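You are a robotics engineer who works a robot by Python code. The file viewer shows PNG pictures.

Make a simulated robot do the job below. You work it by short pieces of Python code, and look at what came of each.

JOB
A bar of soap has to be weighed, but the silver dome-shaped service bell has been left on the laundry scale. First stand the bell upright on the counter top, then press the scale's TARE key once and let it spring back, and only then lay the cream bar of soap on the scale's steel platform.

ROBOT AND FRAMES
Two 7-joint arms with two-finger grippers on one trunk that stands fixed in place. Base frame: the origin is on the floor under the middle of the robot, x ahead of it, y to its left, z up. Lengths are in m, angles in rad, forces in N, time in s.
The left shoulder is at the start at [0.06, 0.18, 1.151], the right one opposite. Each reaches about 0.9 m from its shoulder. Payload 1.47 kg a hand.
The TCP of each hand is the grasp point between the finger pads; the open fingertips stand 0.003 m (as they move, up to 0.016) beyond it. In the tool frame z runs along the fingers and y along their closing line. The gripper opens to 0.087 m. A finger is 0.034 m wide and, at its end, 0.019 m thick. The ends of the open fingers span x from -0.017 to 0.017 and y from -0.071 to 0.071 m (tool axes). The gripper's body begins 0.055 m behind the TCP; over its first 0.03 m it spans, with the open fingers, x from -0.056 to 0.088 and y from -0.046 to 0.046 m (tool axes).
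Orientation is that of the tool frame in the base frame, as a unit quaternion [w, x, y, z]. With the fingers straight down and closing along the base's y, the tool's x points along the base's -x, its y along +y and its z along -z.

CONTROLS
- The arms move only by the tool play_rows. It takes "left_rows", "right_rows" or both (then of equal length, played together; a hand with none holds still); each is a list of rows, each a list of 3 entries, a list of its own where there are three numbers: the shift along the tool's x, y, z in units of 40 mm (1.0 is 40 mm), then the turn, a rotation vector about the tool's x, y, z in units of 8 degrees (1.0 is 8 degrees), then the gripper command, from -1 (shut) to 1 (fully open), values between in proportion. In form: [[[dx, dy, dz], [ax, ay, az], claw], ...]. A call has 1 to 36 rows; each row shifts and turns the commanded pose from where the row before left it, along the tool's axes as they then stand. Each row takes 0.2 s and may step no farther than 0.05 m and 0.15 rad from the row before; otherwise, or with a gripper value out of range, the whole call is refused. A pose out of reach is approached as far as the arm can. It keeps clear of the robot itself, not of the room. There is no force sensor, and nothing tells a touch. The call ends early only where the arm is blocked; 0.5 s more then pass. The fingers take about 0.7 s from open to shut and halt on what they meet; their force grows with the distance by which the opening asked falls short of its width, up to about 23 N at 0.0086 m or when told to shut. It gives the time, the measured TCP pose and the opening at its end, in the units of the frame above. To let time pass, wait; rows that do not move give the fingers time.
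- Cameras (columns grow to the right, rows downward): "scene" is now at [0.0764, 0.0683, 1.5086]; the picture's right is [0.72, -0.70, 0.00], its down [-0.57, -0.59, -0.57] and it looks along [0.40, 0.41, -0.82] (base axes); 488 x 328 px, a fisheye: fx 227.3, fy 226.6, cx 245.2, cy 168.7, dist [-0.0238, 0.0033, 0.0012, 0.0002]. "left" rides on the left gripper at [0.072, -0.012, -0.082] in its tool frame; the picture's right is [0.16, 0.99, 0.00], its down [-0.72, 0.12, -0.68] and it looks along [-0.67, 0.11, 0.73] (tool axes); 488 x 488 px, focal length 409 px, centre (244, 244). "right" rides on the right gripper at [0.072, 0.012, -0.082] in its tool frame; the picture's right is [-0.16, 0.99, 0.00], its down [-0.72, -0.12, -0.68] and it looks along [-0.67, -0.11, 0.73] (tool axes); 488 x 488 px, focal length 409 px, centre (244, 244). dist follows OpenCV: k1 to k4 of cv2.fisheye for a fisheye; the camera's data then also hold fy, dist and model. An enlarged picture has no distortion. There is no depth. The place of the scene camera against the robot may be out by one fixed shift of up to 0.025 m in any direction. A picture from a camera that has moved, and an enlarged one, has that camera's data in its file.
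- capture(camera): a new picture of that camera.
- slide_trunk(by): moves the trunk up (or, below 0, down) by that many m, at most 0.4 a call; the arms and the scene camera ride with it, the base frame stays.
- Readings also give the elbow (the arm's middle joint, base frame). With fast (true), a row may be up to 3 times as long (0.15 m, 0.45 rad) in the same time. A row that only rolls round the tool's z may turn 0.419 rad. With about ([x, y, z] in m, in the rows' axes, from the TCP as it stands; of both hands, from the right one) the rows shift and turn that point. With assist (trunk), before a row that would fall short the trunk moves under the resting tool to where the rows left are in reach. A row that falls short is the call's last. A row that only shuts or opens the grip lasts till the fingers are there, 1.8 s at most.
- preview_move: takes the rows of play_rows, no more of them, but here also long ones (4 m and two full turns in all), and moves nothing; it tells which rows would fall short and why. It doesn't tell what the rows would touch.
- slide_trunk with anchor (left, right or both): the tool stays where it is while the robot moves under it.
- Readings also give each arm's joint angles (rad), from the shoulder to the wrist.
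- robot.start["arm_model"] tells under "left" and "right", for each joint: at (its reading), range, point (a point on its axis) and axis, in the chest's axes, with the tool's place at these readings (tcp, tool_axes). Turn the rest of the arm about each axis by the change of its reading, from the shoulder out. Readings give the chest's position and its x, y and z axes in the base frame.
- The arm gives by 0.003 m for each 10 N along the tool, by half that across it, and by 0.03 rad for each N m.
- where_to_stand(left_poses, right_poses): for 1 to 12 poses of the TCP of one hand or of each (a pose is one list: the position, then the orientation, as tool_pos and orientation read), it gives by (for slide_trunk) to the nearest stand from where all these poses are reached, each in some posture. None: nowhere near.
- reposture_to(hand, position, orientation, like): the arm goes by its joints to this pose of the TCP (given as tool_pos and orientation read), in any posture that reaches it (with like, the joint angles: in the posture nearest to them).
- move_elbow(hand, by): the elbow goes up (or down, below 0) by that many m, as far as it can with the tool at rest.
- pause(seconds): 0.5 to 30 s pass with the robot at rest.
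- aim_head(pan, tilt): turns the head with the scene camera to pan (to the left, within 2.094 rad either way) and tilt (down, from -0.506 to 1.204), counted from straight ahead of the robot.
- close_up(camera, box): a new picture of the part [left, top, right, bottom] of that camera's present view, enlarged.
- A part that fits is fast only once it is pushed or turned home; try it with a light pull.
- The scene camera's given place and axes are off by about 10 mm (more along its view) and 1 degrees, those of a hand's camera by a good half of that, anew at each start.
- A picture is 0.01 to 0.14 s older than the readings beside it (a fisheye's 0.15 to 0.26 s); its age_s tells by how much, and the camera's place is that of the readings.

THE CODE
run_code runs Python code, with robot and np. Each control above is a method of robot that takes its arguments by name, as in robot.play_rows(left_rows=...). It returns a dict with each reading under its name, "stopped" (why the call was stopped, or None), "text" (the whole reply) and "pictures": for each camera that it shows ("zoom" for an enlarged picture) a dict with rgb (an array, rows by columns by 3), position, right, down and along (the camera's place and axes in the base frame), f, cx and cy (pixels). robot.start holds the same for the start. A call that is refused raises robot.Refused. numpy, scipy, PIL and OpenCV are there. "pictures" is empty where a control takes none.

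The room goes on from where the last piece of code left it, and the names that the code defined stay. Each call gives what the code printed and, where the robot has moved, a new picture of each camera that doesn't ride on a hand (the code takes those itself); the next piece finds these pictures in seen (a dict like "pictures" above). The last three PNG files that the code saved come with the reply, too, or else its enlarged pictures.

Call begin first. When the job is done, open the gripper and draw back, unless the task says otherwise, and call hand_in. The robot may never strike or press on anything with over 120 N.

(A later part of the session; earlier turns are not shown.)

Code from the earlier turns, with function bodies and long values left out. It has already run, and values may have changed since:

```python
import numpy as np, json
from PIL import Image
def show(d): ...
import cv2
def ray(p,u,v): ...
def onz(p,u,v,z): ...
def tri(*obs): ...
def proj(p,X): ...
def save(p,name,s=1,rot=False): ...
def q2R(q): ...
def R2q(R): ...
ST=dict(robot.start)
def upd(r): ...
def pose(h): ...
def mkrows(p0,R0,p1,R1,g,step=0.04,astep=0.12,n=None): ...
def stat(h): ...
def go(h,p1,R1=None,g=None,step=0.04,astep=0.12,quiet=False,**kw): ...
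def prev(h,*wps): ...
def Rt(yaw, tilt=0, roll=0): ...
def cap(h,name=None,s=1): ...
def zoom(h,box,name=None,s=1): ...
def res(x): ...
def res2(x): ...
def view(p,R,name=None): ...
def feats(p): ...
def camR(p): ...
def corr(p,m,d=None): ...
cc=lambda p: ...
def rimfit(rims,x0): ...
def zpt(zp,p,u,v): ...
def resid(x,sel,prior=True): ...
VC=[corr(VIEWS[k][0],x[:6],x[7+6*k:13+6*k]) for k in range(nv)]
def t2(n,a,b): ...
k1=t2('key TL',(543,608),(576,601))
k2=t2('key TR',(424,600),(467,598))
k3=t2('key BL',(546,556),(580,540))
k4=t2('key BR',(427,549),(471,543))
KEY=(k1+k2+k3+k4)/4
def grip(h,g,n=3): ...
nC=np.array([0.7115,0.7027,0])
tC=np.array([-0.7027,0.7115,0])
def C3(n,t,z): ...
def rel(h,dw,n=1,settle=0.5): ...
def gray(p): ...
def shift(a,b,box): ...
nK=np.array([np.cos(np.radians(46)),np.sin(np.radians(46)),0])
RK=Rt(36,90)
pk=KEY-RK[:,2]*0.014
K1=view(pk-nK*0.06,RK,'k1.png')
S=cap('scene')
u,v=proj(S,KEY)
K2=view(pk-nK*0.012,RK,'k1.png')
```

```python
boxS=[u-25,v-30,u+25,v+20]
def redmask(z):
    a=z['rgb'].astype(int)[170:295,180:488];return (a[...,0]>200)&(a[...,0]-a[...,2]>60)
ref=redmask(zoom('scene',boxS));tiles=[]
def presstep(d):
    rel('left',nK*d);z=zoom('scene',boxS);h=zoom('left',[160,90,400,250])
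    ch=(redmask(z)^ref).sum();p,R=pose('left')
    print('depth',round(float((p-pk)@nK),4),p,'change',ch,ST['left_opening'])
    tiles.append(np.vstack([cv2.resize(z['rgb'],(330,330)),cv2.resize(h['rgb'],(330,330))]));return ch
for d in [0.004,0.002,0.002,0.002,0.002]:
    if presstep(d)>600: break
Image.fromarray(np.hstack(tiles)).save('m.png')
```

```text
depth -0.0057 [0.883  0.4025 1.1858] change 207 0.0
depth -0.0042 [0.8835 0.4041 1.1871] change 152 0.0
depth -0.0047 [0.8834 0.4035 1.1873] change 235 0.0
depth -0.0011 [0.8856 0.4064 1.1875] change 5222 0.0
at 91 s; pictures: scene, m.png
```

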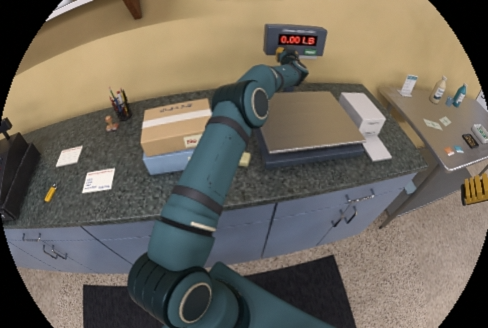

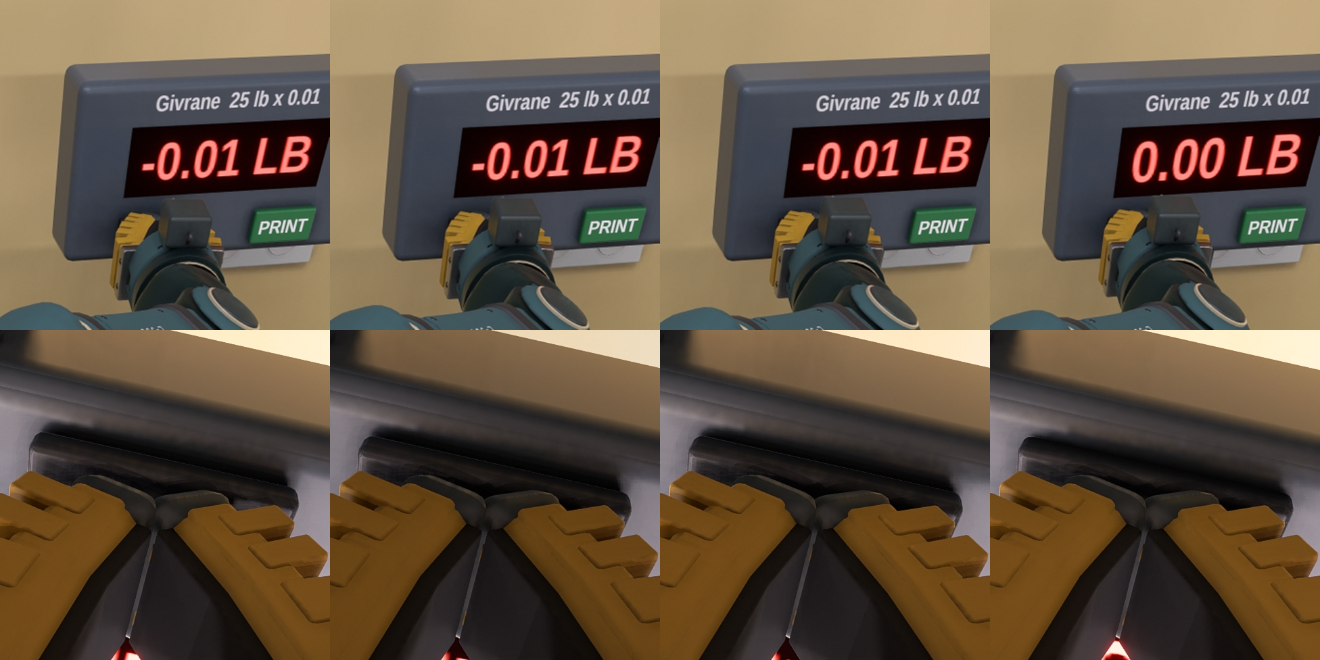

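```python
rel('left',nK*0.001,settle=0);print(ST['left_tool_pos'])
rel('left',-nK*0.06,n=3);stat('left')
K4=cap('left','k1.png',2)
zoom('scene',[u-40,v-40,u+40,v+40],'k2.png',2);
```

```text
[0.8856, 0.4065, 1.1875]
left p [0.8456 0.3632 1.1864] z [ 0.8082  0.5888 -0.0049] y [-0.5889  0.8082 -0.0014] open 0.0 elbow [0.3741, 0.2825, 1.3083] q [0.147, 0.949, 0.12, 1.11, -2.485, 0.88, 2.18] t 92.7
at 93 s; pictures: scene, k1.png, k2.png
```

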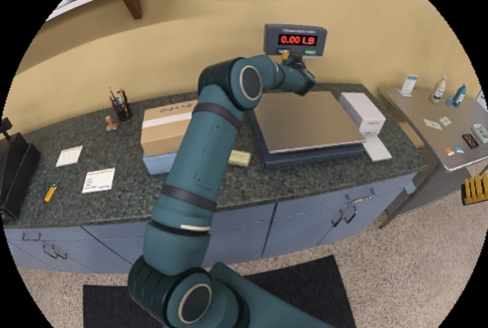

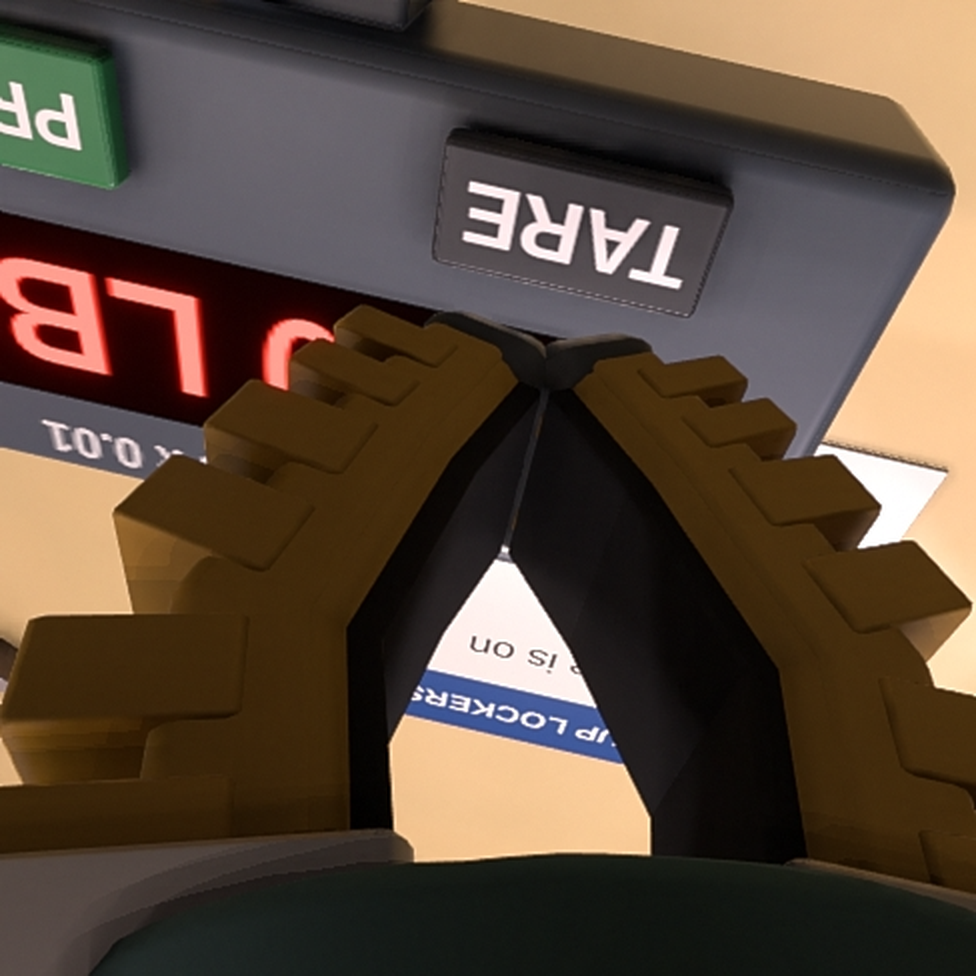

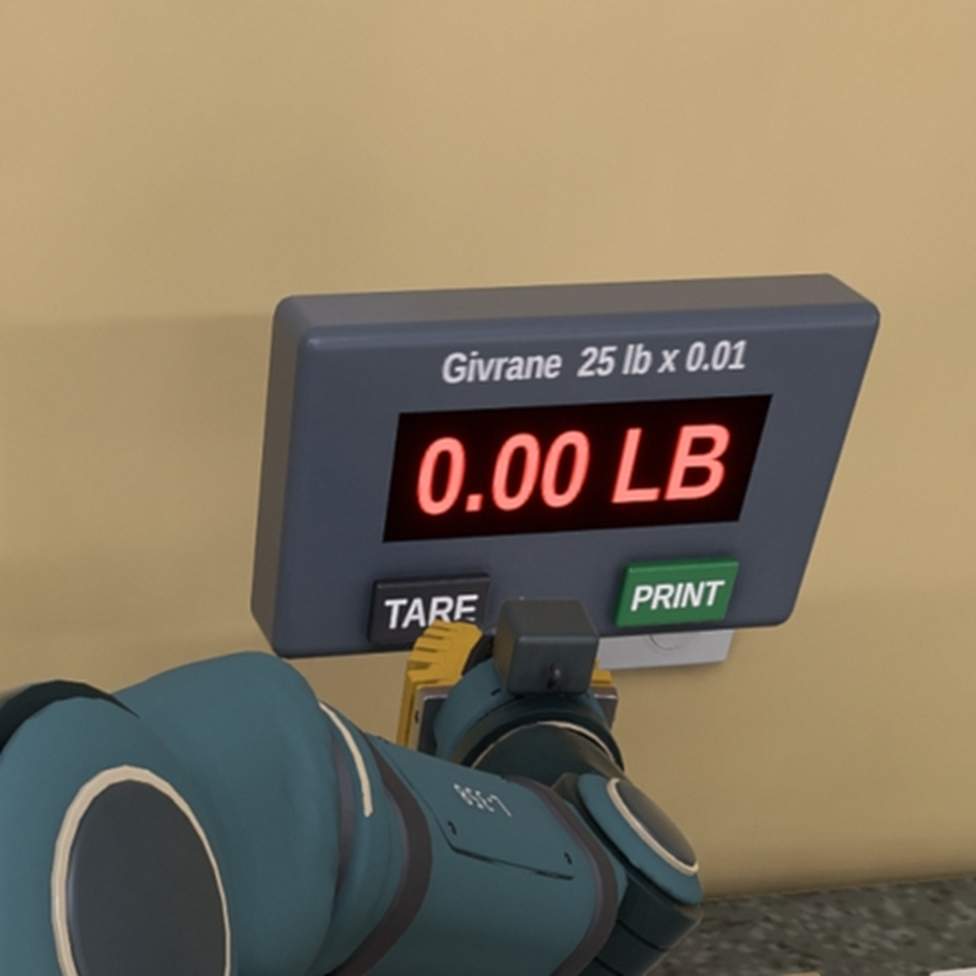

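```python
go('left',[0.74,0.30,1.19],Rt(32,70),quiet=True)
go('left',[0.60,0.27,1.19],Rt(30,35),quiet=True)
go('left',[0.50,0.29,1.19],Rt(45,0),g=1,quiet=True)
soap=np.array([0.5195,0.368,0.9])
prev('left',([0.52,0.35,1.13],Rt(111,0)),([0.52,0.368,0.92],Rt(111,0)))
L1=view([0.52,0.33,1.13],Rt(111,0),'l1.png')
S=cap('scene');u,v=proj(S,[0.52,0.33,1.17]);LS=zoom('scene',[u-50,max(0,v-60),u+50,v+40],'l2.png',2);LSpose=pose('left')
```

```text
every row is in reach
left p [0.5202 0.3281 1.1319] z [-0.001   0.0056 -1.    ] y [-0.9324 -0.3615 -0.001 ] open 0.0869 elbow [0.2073, 0.3318, 1.4484] q [0.319, 0.328, 0.187, 1.723, -0.469, 1.094, 2.016] t 100.0
at 100 s; pictures: scene, l1.png, l2.png
```

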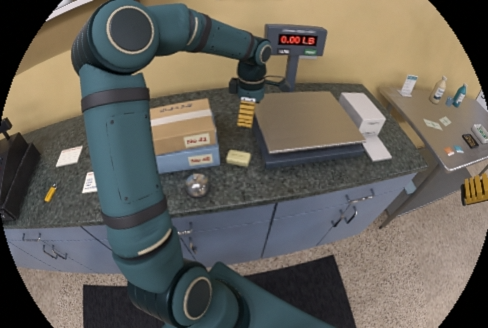

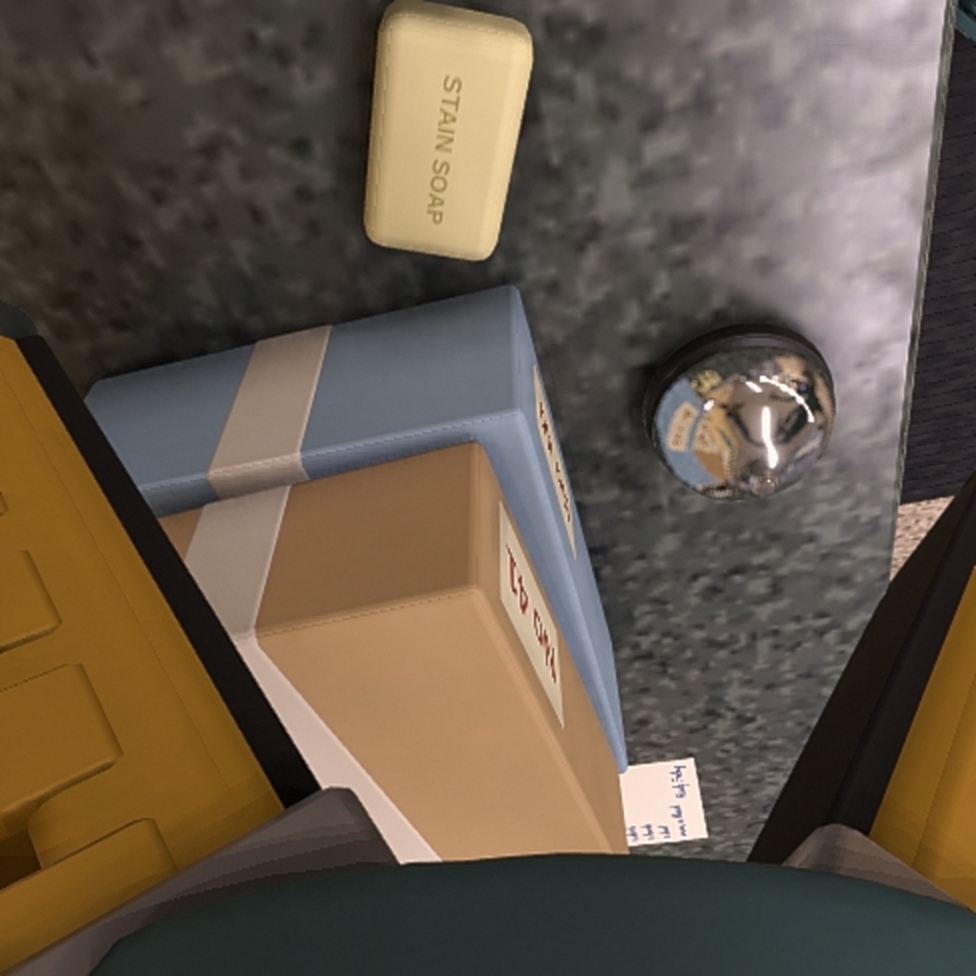

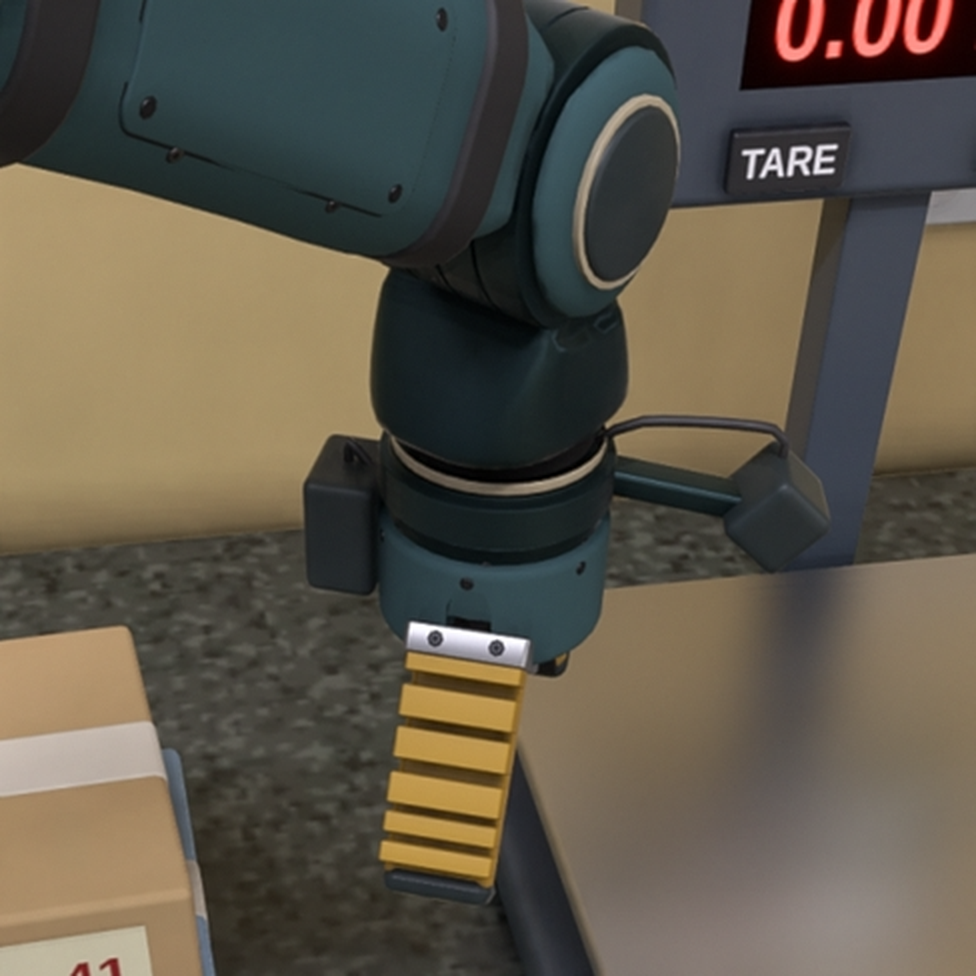

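```python
p,R=LSpose
def tl(u,v,y=0):
    o,d=ray(LS,u/2,v/2);o=R.T@(o-p);d=R.T@d;X=o+d*(y-o[1])/d[1];return X.round(4)
for n,a in dict(tipL=(386,885,.06),tipR=(494,900,.06),bodyL=(380,590,0),bodyR=(604,600,0),boxBL=(308,585,.012),boxTL=(304,485,.012),boxTLfar=(330,436,-.012),camB=(775,571,0.0),camR=(832,520,0.0),camL=(724,520,0.0),camT=(785,442,-0.02),wristL=(371,380,0),wristR=(628,370,0)).items(): print(n,tl(*a))
l1=cc(L1)
ct=lambda X:np.array([X@nC,X@tC,X[2]]).round(4)
print('soap S',tri((l1,452/2,84/2),(VC[0],475/2,483/2),(VC[1],331/2,499/2)))
print('soap P',tri((l1,436/2,217/2),(VC[0],582/2,461/2),(VC[1],431/2,559/2)))
sc=[onz(l1,a/2,b/2,0.923) for a,b in [(378,30),(364,225),(533,45),(496,245),(410,2),(515,16),(385,247),(480,261)]]
ax=np.array([np.cos(np.radians(111)),np.sin(np.radians(111)),0]);ay=np.array([np.cos(np.radians(21)),np.sin(np.radians(21)),0])
for X in sc: print(round((X-soap)@ax,4),round((X-soap)@ay,4))
print('blue bottom',ct(onz(l1,514/2,287/2,0.9)),ct(onz(l1,100/2,381/2,0.9)))
print('tan top',ct(onz(l1,474/2,588/2,1.054)),ct(onz(l1,255/2,637/2,1.054)))
print('blue top',tri((l1,520/2,410/2),(VC[1],578/2,648/2),(VC[2],415/2,638/2)))
print('plat',ct(np.array([0.551,0.2665,0.982])),ct(np.array([0.7874,0.5025,0.982])),'soap',ct(soap))
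print('scale base',ct(tri((VC[0],287/2,497/2),(VC[2],226/2,152/2),(VC[4],427/2,630/2))[0]),ct(onz(VC[2],248/2,135/2,0.9)),ct(onz(VC[0],680/2,857/2,0.9)))
```

```text
tipL [-0.0215  0.06    0.0166]
tipR [0.0145 0.06   0.0155]
bodyL [-0.0373  0.     -0.0516]
bodyR [ 0.0342  0.     -0.059 ]
boxBL [-0.0573  0.012  -0.0578]
boxTL [-0.0567  0.012  -0.0914]
boxTLfar [-0.0552 -0.012  -0.0941]
camB [ 0.0845  0.     -0.0764]
camR [ 0.0982 -0.     -0.0949]
camL [ 0.0674  0.     -0.0906]
camT [ 0.0807 -0.02   -0.1056]
wristL [-0.0385  0.     -0.1195]
wristR [ 0.0354  0.     -0.1314]
soap S (array([0.5281, 0.3469, 0.929 ]), [0.0002, 0.0003, 0.0002])
soap P (array([0.5117, 0.3898, 0.9294]), [0.0005, 0.0001, 0.0005])
-0.033 0.0257
0.0329 0.0265
-0.0365 -0.0235
0.033 -0.0231
-0.0423 0.0164
-0.0437 -0.0164
0.0404 0.0181
0.0405 -0.0182
blue bottom [ 0.6202 -0.0321  0.9   ] [ 0.8172 -0.0331  0.9   ]
tan top [ 0.6381 -0.0235  1.054 ] [ 0.7115 -0.0177  1.054 ]
blue top (array([0.4649, 0.4113, 0.9877]), [0.0003, 0.0002, 0.0005])
plat [ 0.5793 -0.1976  0.982 ] [ 0.9133 -0.1958  0.982 ] soap [ 0.6282 -0.1032  0.9   ]
scale base [ 0.5751 -0.1884  0.9352] [ 0.5747 -0.1902  0.9   ] [ 0.9206 -0.1868  0.9   ]
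at 100 s; pictures: none, as the robot has not moved
```

```python
RS=Rt(111,0);sg=soap+ay*0.0013-ax*0.002
go('left',[sg[0],sg[1],1.10],RS,g=0.8,step=0.02)
L2=view([sg[0],sg[1],1.0],RS)
go('left',[sg[0],sg[1],0.955],RS,step=0.012,quiet=True);upd(robot.pause(seconds=0.5));stat('left')
L3=cap('left','l1.png',2)
print(proj(cc(L3),[0.5279,0.3469,0.929])*2,proj(cc(L3),[0.5115,0.3896,0.929])*2)
S=cap('scene');u,v=proj(S,[0.52,0.368,0.98]);zoom('scene',[u-45,v-45,u+45,v+45],'l2.png',2);
```

```text
left p [0.5225 0.3688 1.1002] z [ 0.0005 -0.0028 -1.    ] y [-0.9324 -0.3615  0.0005] open 0.0788 elbow [0.2183, 0.3462, 1.439] q [0.389, 0.374, 0.154, 1.702, -0.463, 1.031, 1.923] t 101.0
left p [0.5187 0.3669 0.9996] z [ 0. -0. -1.] y [-0.9356 -0.3532  0.    ] open 0.0788 elbow [0.2547, 0.36, 1.4022] q [0.422, 0.517, 0.11, 1.789, -0.55, 0.801, 1.983] t 102.6
left p [0.5213 0.3655 0.9538] z [ 0. -0. -1.] y [-0.9324 -0.3615  0.    ] open 0.0788 elbow [0.2785, 0.3606, 1.3779] q [0.417, 0.606, 0.07, 1.784, -0.578, 0.712, 2.014] t 104.2
[555.9081 260.9497] [499.4732 499.1413]
at 104 s; pictures: scene, l1.png, l2.png
```

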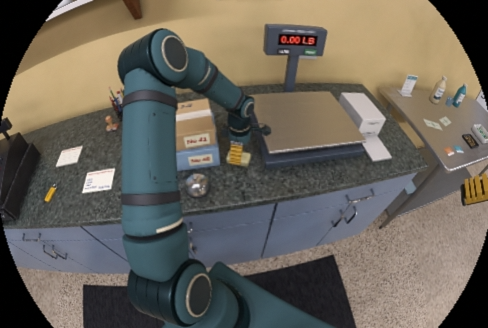

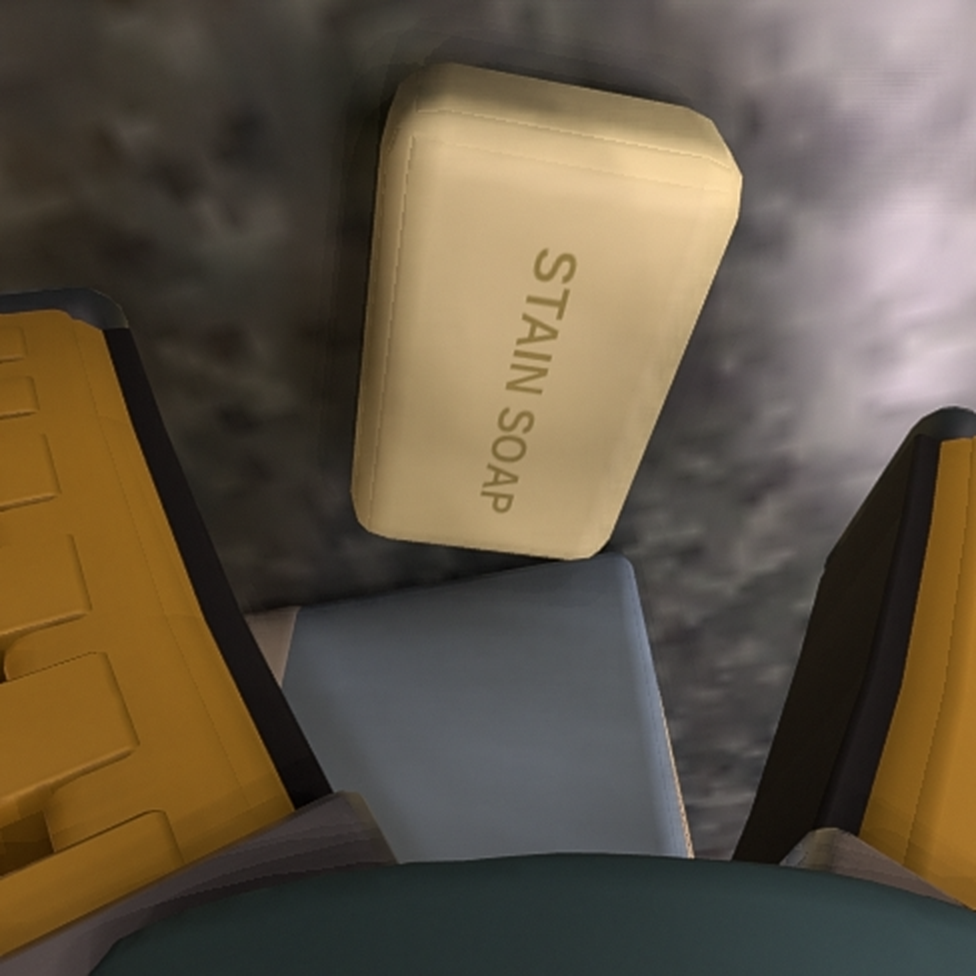

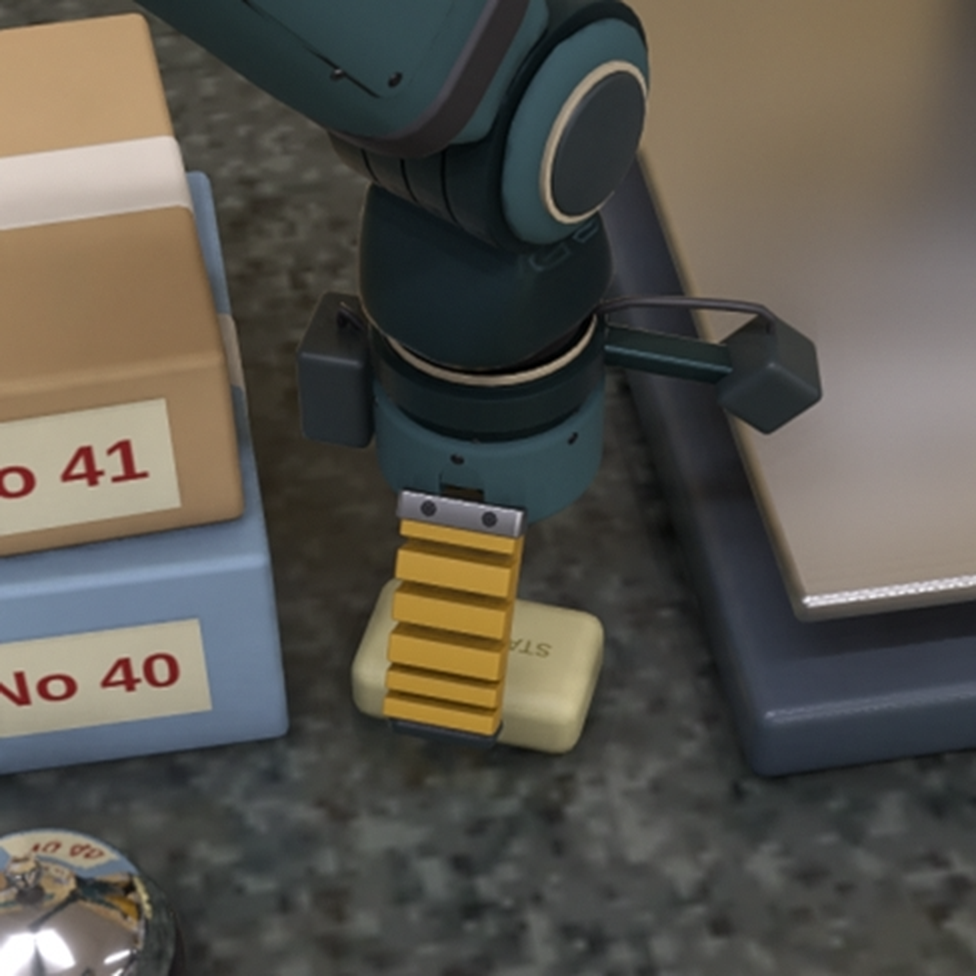

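```python
go('left',[sg[0],sg[1],0.921],RS,step=0.009,quiet=True);upd(robot.pause(seconds=0.5));stat('left')
grip('left',0.3,3)
grip('left',-0.3,3)
L4=cap('left','l1.png',2)
zoom('scene',[u-45,v-45,u+45,v+45],'l2.png',2);
```

```text
left p [0.5217 0.3653 0.9197] z [-0.0039 -0.0022 -1.    ] y [-0.9359 -0.3521  0.0044] open 0.0788 elbow [0.2949, 0.3649, 1.3638] q [0.415, 0.668, 0.04, 1.778, -0.599, 0.649, 2.021] t 106.0
left p [0.5216 0.3653 0.9197] z [-0.0039 -0.0022 -1.    ] y [-0.9359 -0.3521  0.0044] open 0.0585 elbow [0.2949, 0.3649, 1.3638] q [0.415, 0.668, 0.04, 1.778, -0.599, 0.649, 2.021] t 107.7
left p [0.5217 0.3653 0.9198] z [-0.0028 -0.0005 -1.    ] y [-0.936  -0.3521  0.0028] open 0.0479 elbow [0.2949, 0.3649, 1.3638] q [0.415, 0.668, 0.04, 1.78, -0.6, 0.649, 2.021] t 109.7
at 110 s; pictures: scene, l1.png, l2.png
```

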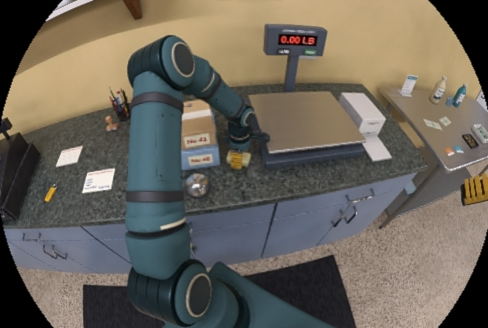

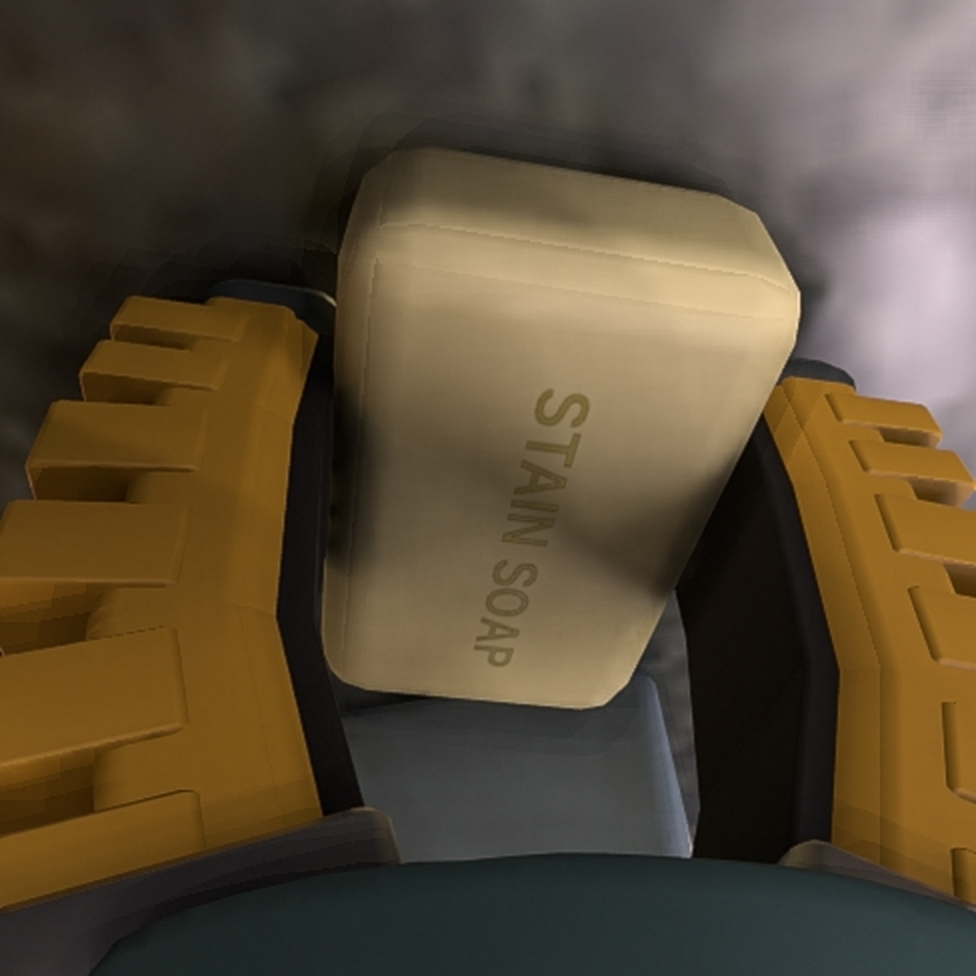

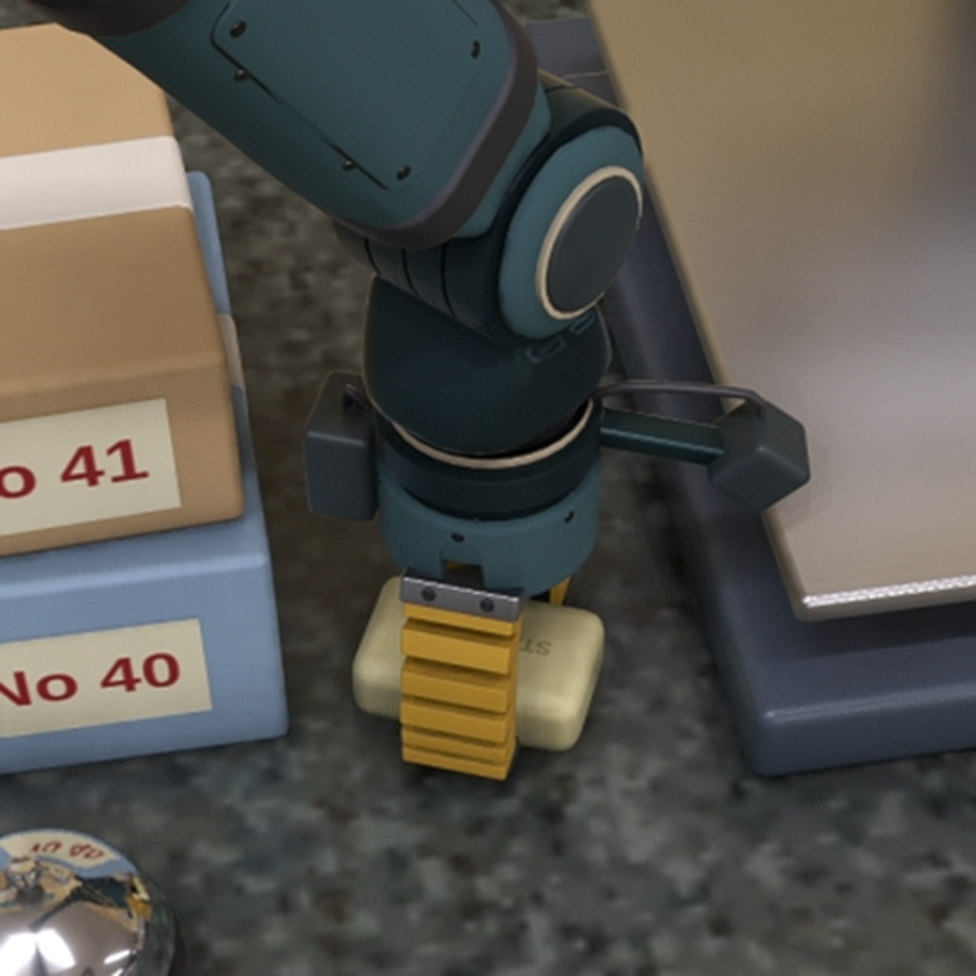

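```python
p,R=pose('left')
go('left',p+[0,0,0.02],R,step=0.007)
c=cap('left');print('soap shift',shift(L4,c,(230,185,305,340)))
go('left',p+[0,0,0.125],R,step=0.018)
c=cap('left');print('soap shift',shift(L4,c,(230,185,305,340)),ST['left_opening'])
RQ=Rt(100,0)
prev('left',([0.745,0.26,1.04],RQ),([0.745,0.26,1.0],RQ))
if ST['left_opening']>0.04:
    go('left',[0.745,0.26,1.04],RQ,step=0.02)
    go('left',[0.745,0.26,1.012],RQ,step=0.009)
upd(robot.pause(seconds=0.5));stat('left')
L5=cap('left','l1.png',2);print('soap shift',shift(L4,L5,(230,185,305,340)))
S=cap('scene');u,v=proj(S,[0.80,0.32,1.12]);boxP=[u-60,max(0,v-60),u+60,v+60];zoom('scene',boxP,'l2.png',2);
```

```text
left p [0.5224 0.3651 0.9404] z [-0.0039 -0.0022 -1.    ] y [-0.9359 -0.3521  0.0044] open 0.0479 elbow [0.2854, 0.3685, 1.3742] q [0.431, 0.628, 0.077, 1.782, -0.6, 0.695, 2.021] t 110.8
soap shift [-0.09  0.1 ]
left p [0.5203 0.3653 1.0452] z [-0.0011 -0.0016 -1.    ] y [-0.936  -0.3521  0.0016] open 0.0479 elbow [0.2384, 0.3494, 1.4219] q [0.394, 0.447, 0.117, 1.754, -0.497, 0.902, 1.943] t 112.3
soap shift [-0.24  0.47] 0.0479
every row is in reach
left p [0.7456 0.2609 1.0395] z [-0.002   0.0069 -1.    ] y [-0.9841 -0.1776  0.0008] open 0.0479 elbow [0.4081, 0.2458, 1.2408] q [0.11, 1.164, 0.157, 0.538, -0.503, 1.445, 1.768] t 115.4
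left p [0.7451 0.2607 1.0132] z [ 0.0031 -0.0026 -1.    ] y [-0.9854 -0.1705 -0.0026] open 0.0479 elbow [0.4095, 0.2501, 1.2321] q [0.127, 1.18, 0.155, 0.578, -0.499, 1.382, 1.766] t 116.6
left p [0.745  0.2609 1.0128] z [ 0.0031 -0.0026 -1.    ] y [-0.9854 -0.1705 -0.0026] open 0.0479 elbow [0.4095, 0.2501, 1.2321] q [0.127, 1.182, 0.155, 0.576, -0.499, 1.382, 1.766] t 117.1
soap shift [-0.72  1.36]
at 117 s; pictures: scene, l1.png, l2.png
```

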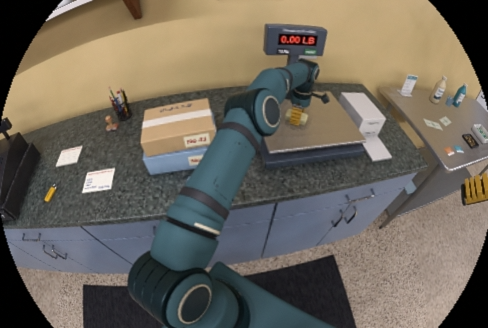

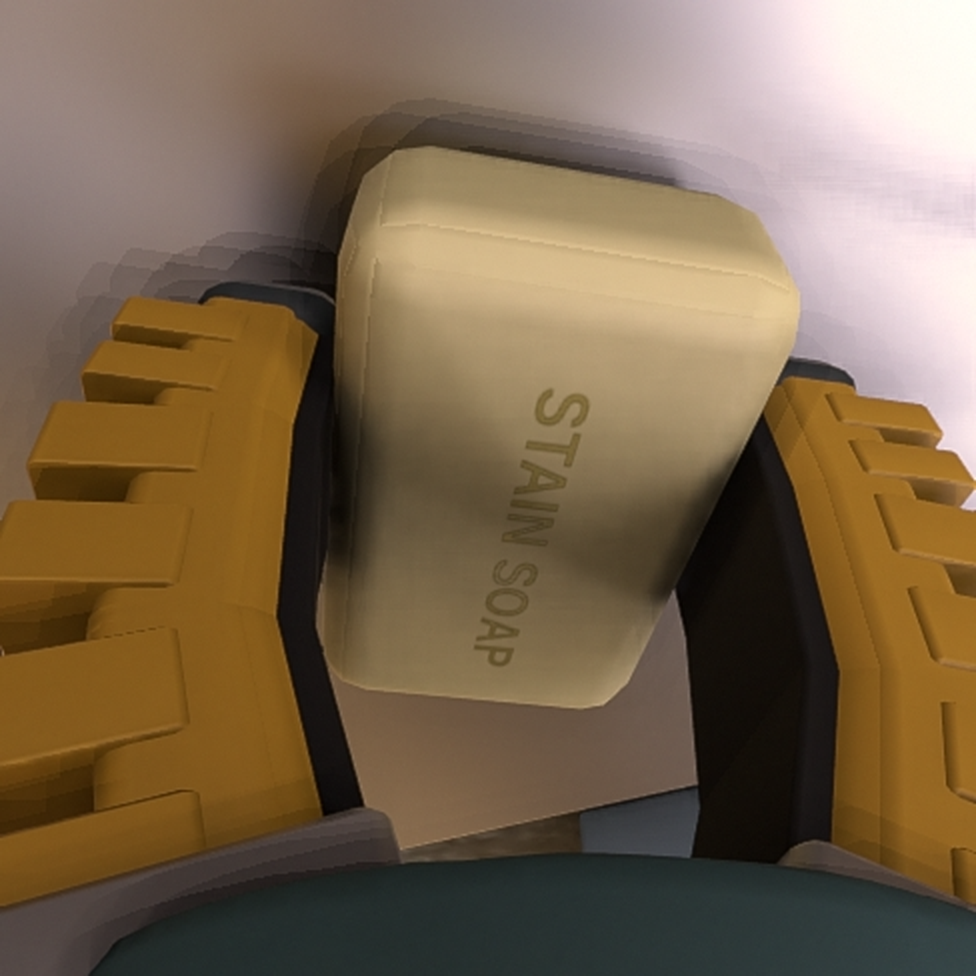

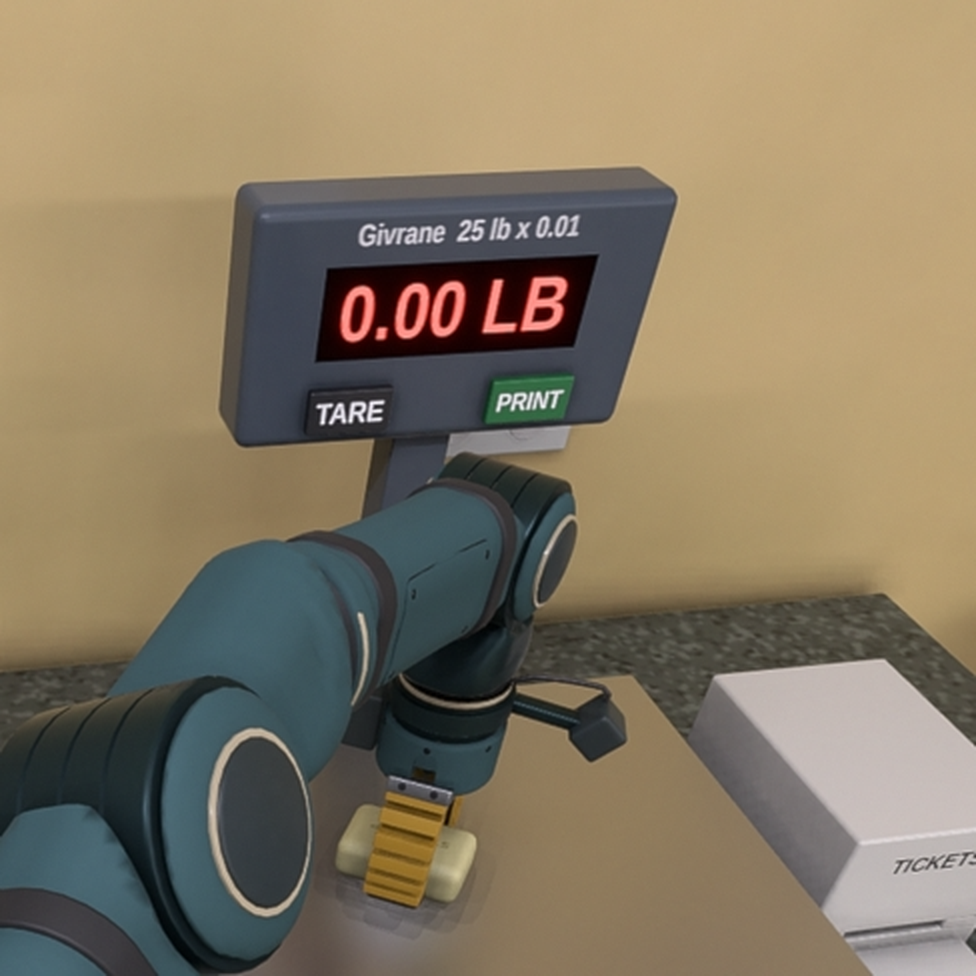

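```python
def red2(z):
    a=z['rgb'].astype(int)[125:185,155:302];return (a[...,0]>200)&(a[...,0]-a[...,2]>60)
ref=red2(zoom('scene',boxP))
for d in [0.005,0.003,0.0015,0.0015,0.0015,0.0015,0.0015,0.0015]:
    rel('left',[0,0,-d]);z=zoom('scene',boxP);ch=(red2(z)^ref).sum();print(ST['left_tool_pos'],ch)
    if ch>110: break
save(z,'l2.png',2)
```

```text
[0.7464, 0.2606, 1.0075] 27
[0.7459, 0.2607, 1.0052] 149
at 119 s; pictures: scene, l2.png
```

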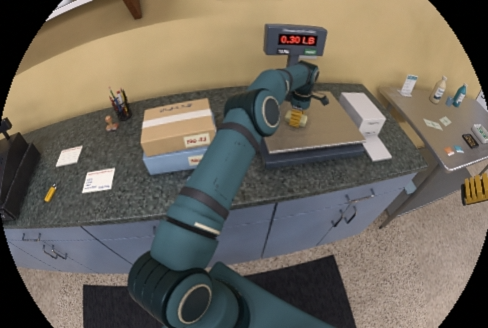

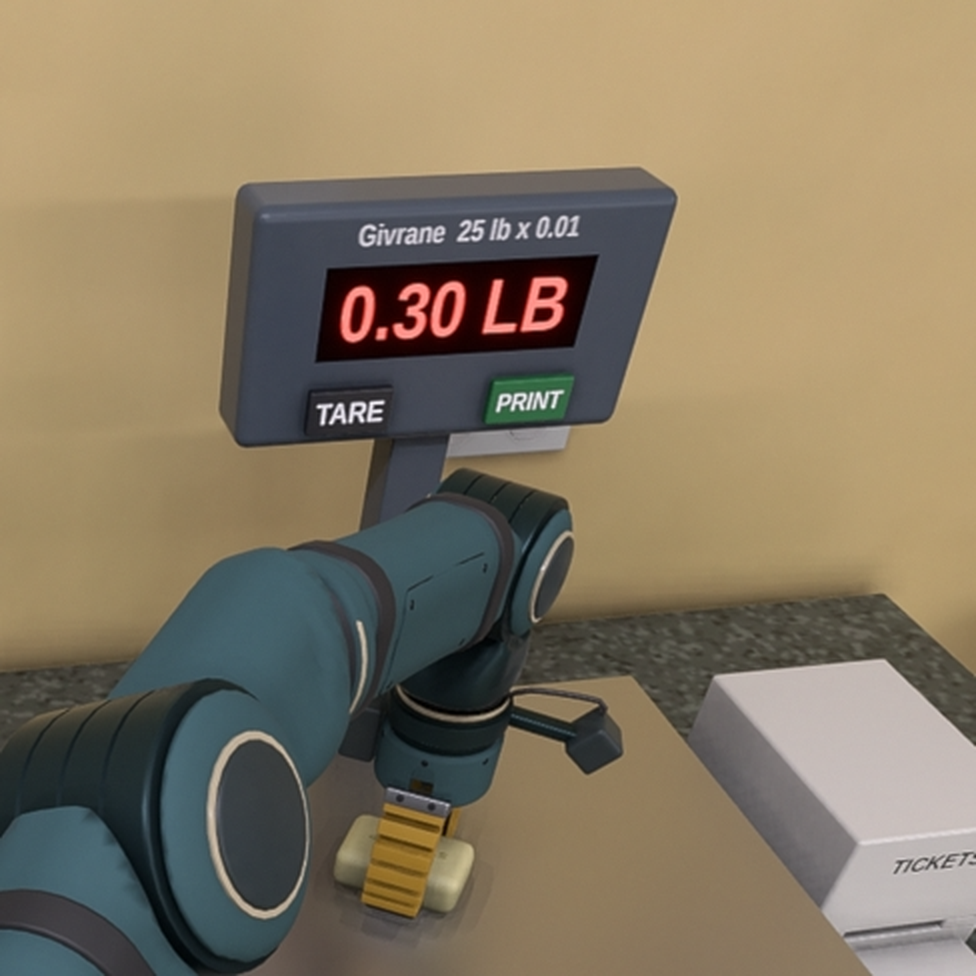

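```python
grip('left',0.3,3);grip('left',1.0,3)
p,R=pose('left')
go('left',p+[-0.005,0,0.06],R,step=0.015)
go('left',[0.60,0.26,1.20],Rt(60,0),step=0.03)
go('left',[0.39,0.42,1.36],Rt(10,0),step=0.04)
upd(robot.pause(seconds=2))
S=cap('scene','f0.png',2.5)
zoom('scene',[235,15,395,175],'f1.png',2)
zoom('scene',[135,95,265,225],'f2.png',2);
```

```text
left p [0.7462 0.2615 1.0044] z [ 0.0015 -0.0013 -1.    ] y [-0.9854 -0.1705 -0.0013] open 0.058 elbow [0.4075, 0.2493, 1.2308] q [0.131, 1.19, 0.152, 0.583, -0.499, 1.37, 1.768] t 121.0
left p [0.7462 0.2615 1.0044] z [ 0.0015 -0.0013 -1.    ] y [-0.9854 -0.1705 -0.0013] open 0.087 elbow [0.4075, 0.2493, 1.2308] q [0.131, 1.189, 0.152, 0.583, -0.499, 1.37, 1.768] t 123.2
left p [0.7398 0.261  1.0638] z [ 0.0015 -0.0013 -1.    ] y [-0.9854 -0.1705 -0.0013] open 0.087 elbow [0.3997, 0.2504, 1.2601] q [0.099, 1.117, 0.147, 0.564, -0.483, 1.463, 1.759] t 124.7
left p [0.6006 0.259  1.2012] z [-0.0015 -0.0055 -1.    ] y [-0.8669  0.4985 -0.0015] open 0.087 elbow [0.2681, 0.3128, 1.4192] q [0.215, 0.513, 0.354, 1.33, -0.525, 1.391, 1.262] t 126.7
left p [0.3906 0.4178 1.3626] z [ 0.0116  0.005  -0.9999] y [-0.1714  0.9852  0.003 ] open 0.087 elbow [0.0777, 0.3018, 1.4957] q [0.56, -0.066, 0.284, 1.457, -0.321, 1.634, -0.141] t 128.8
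at 131 s; pictures: scene, f0.png, f1.png, f2.png
```

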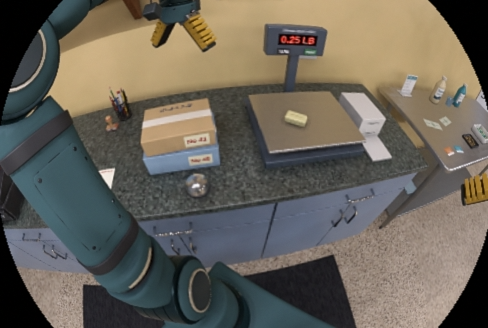

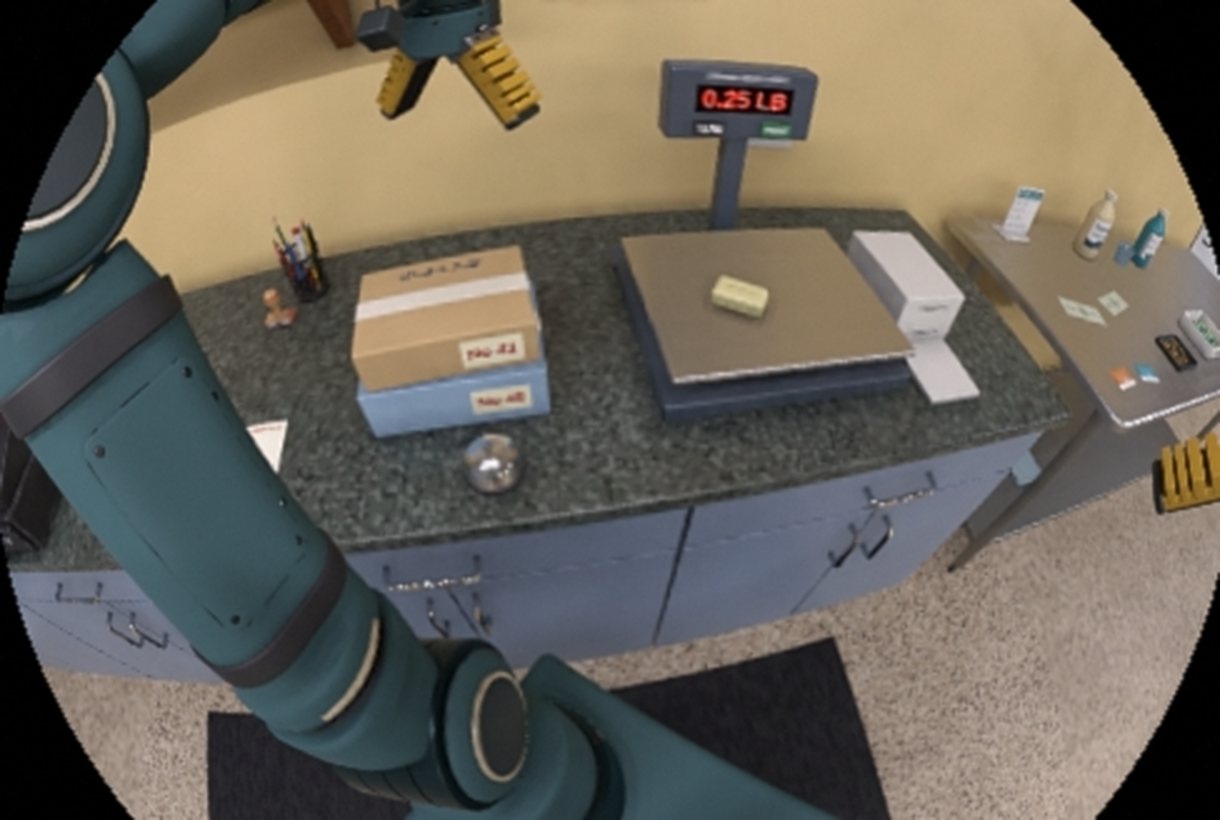

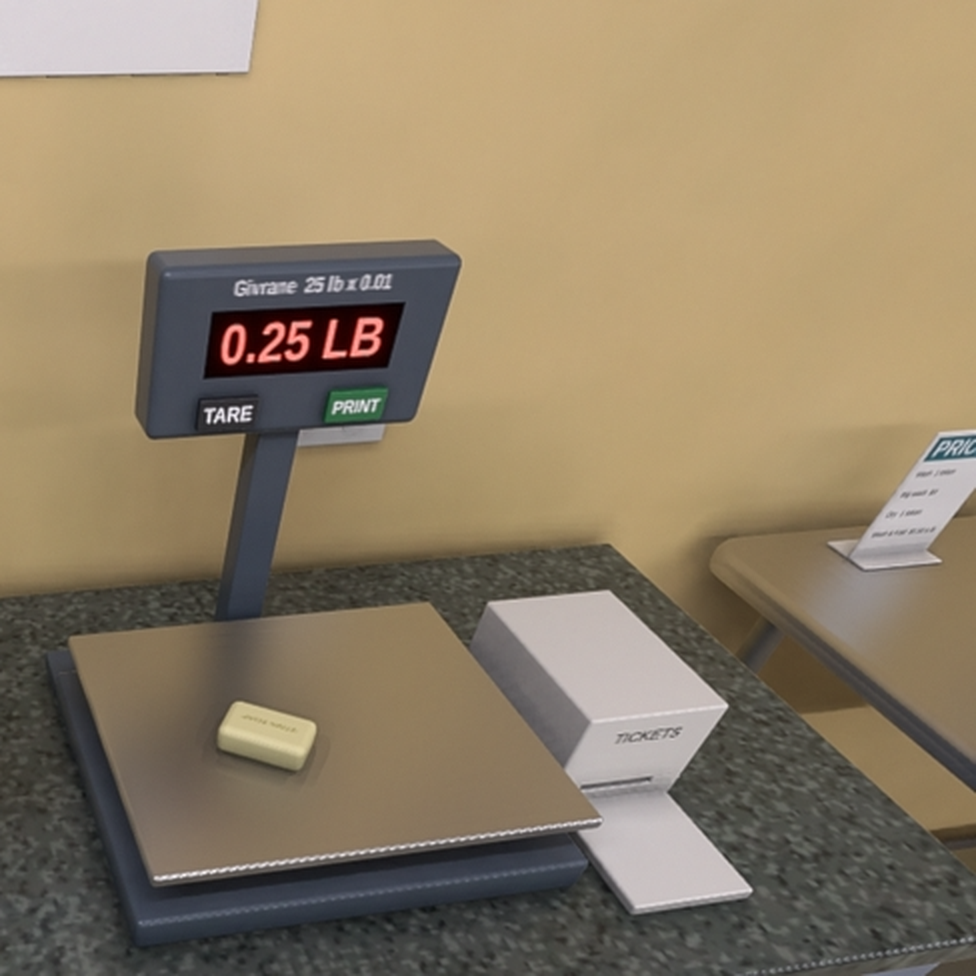

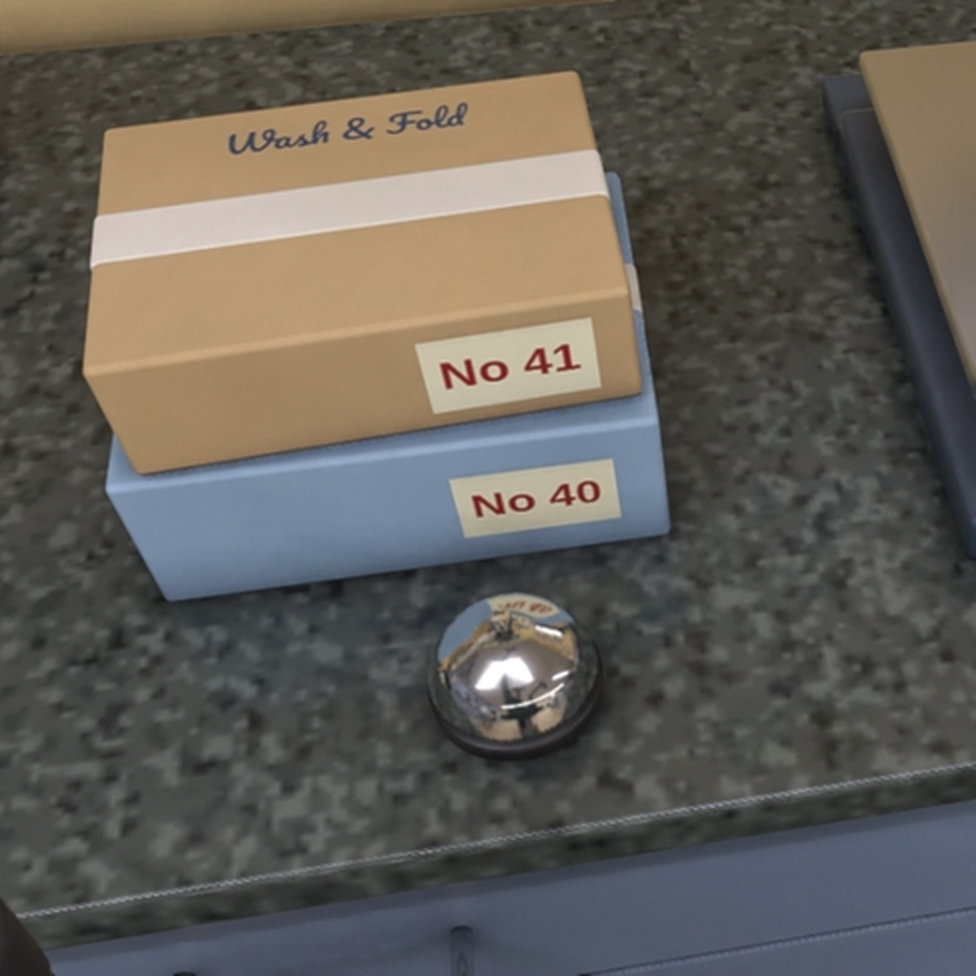

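Request:
hand_in()

```text
Handed in.
```

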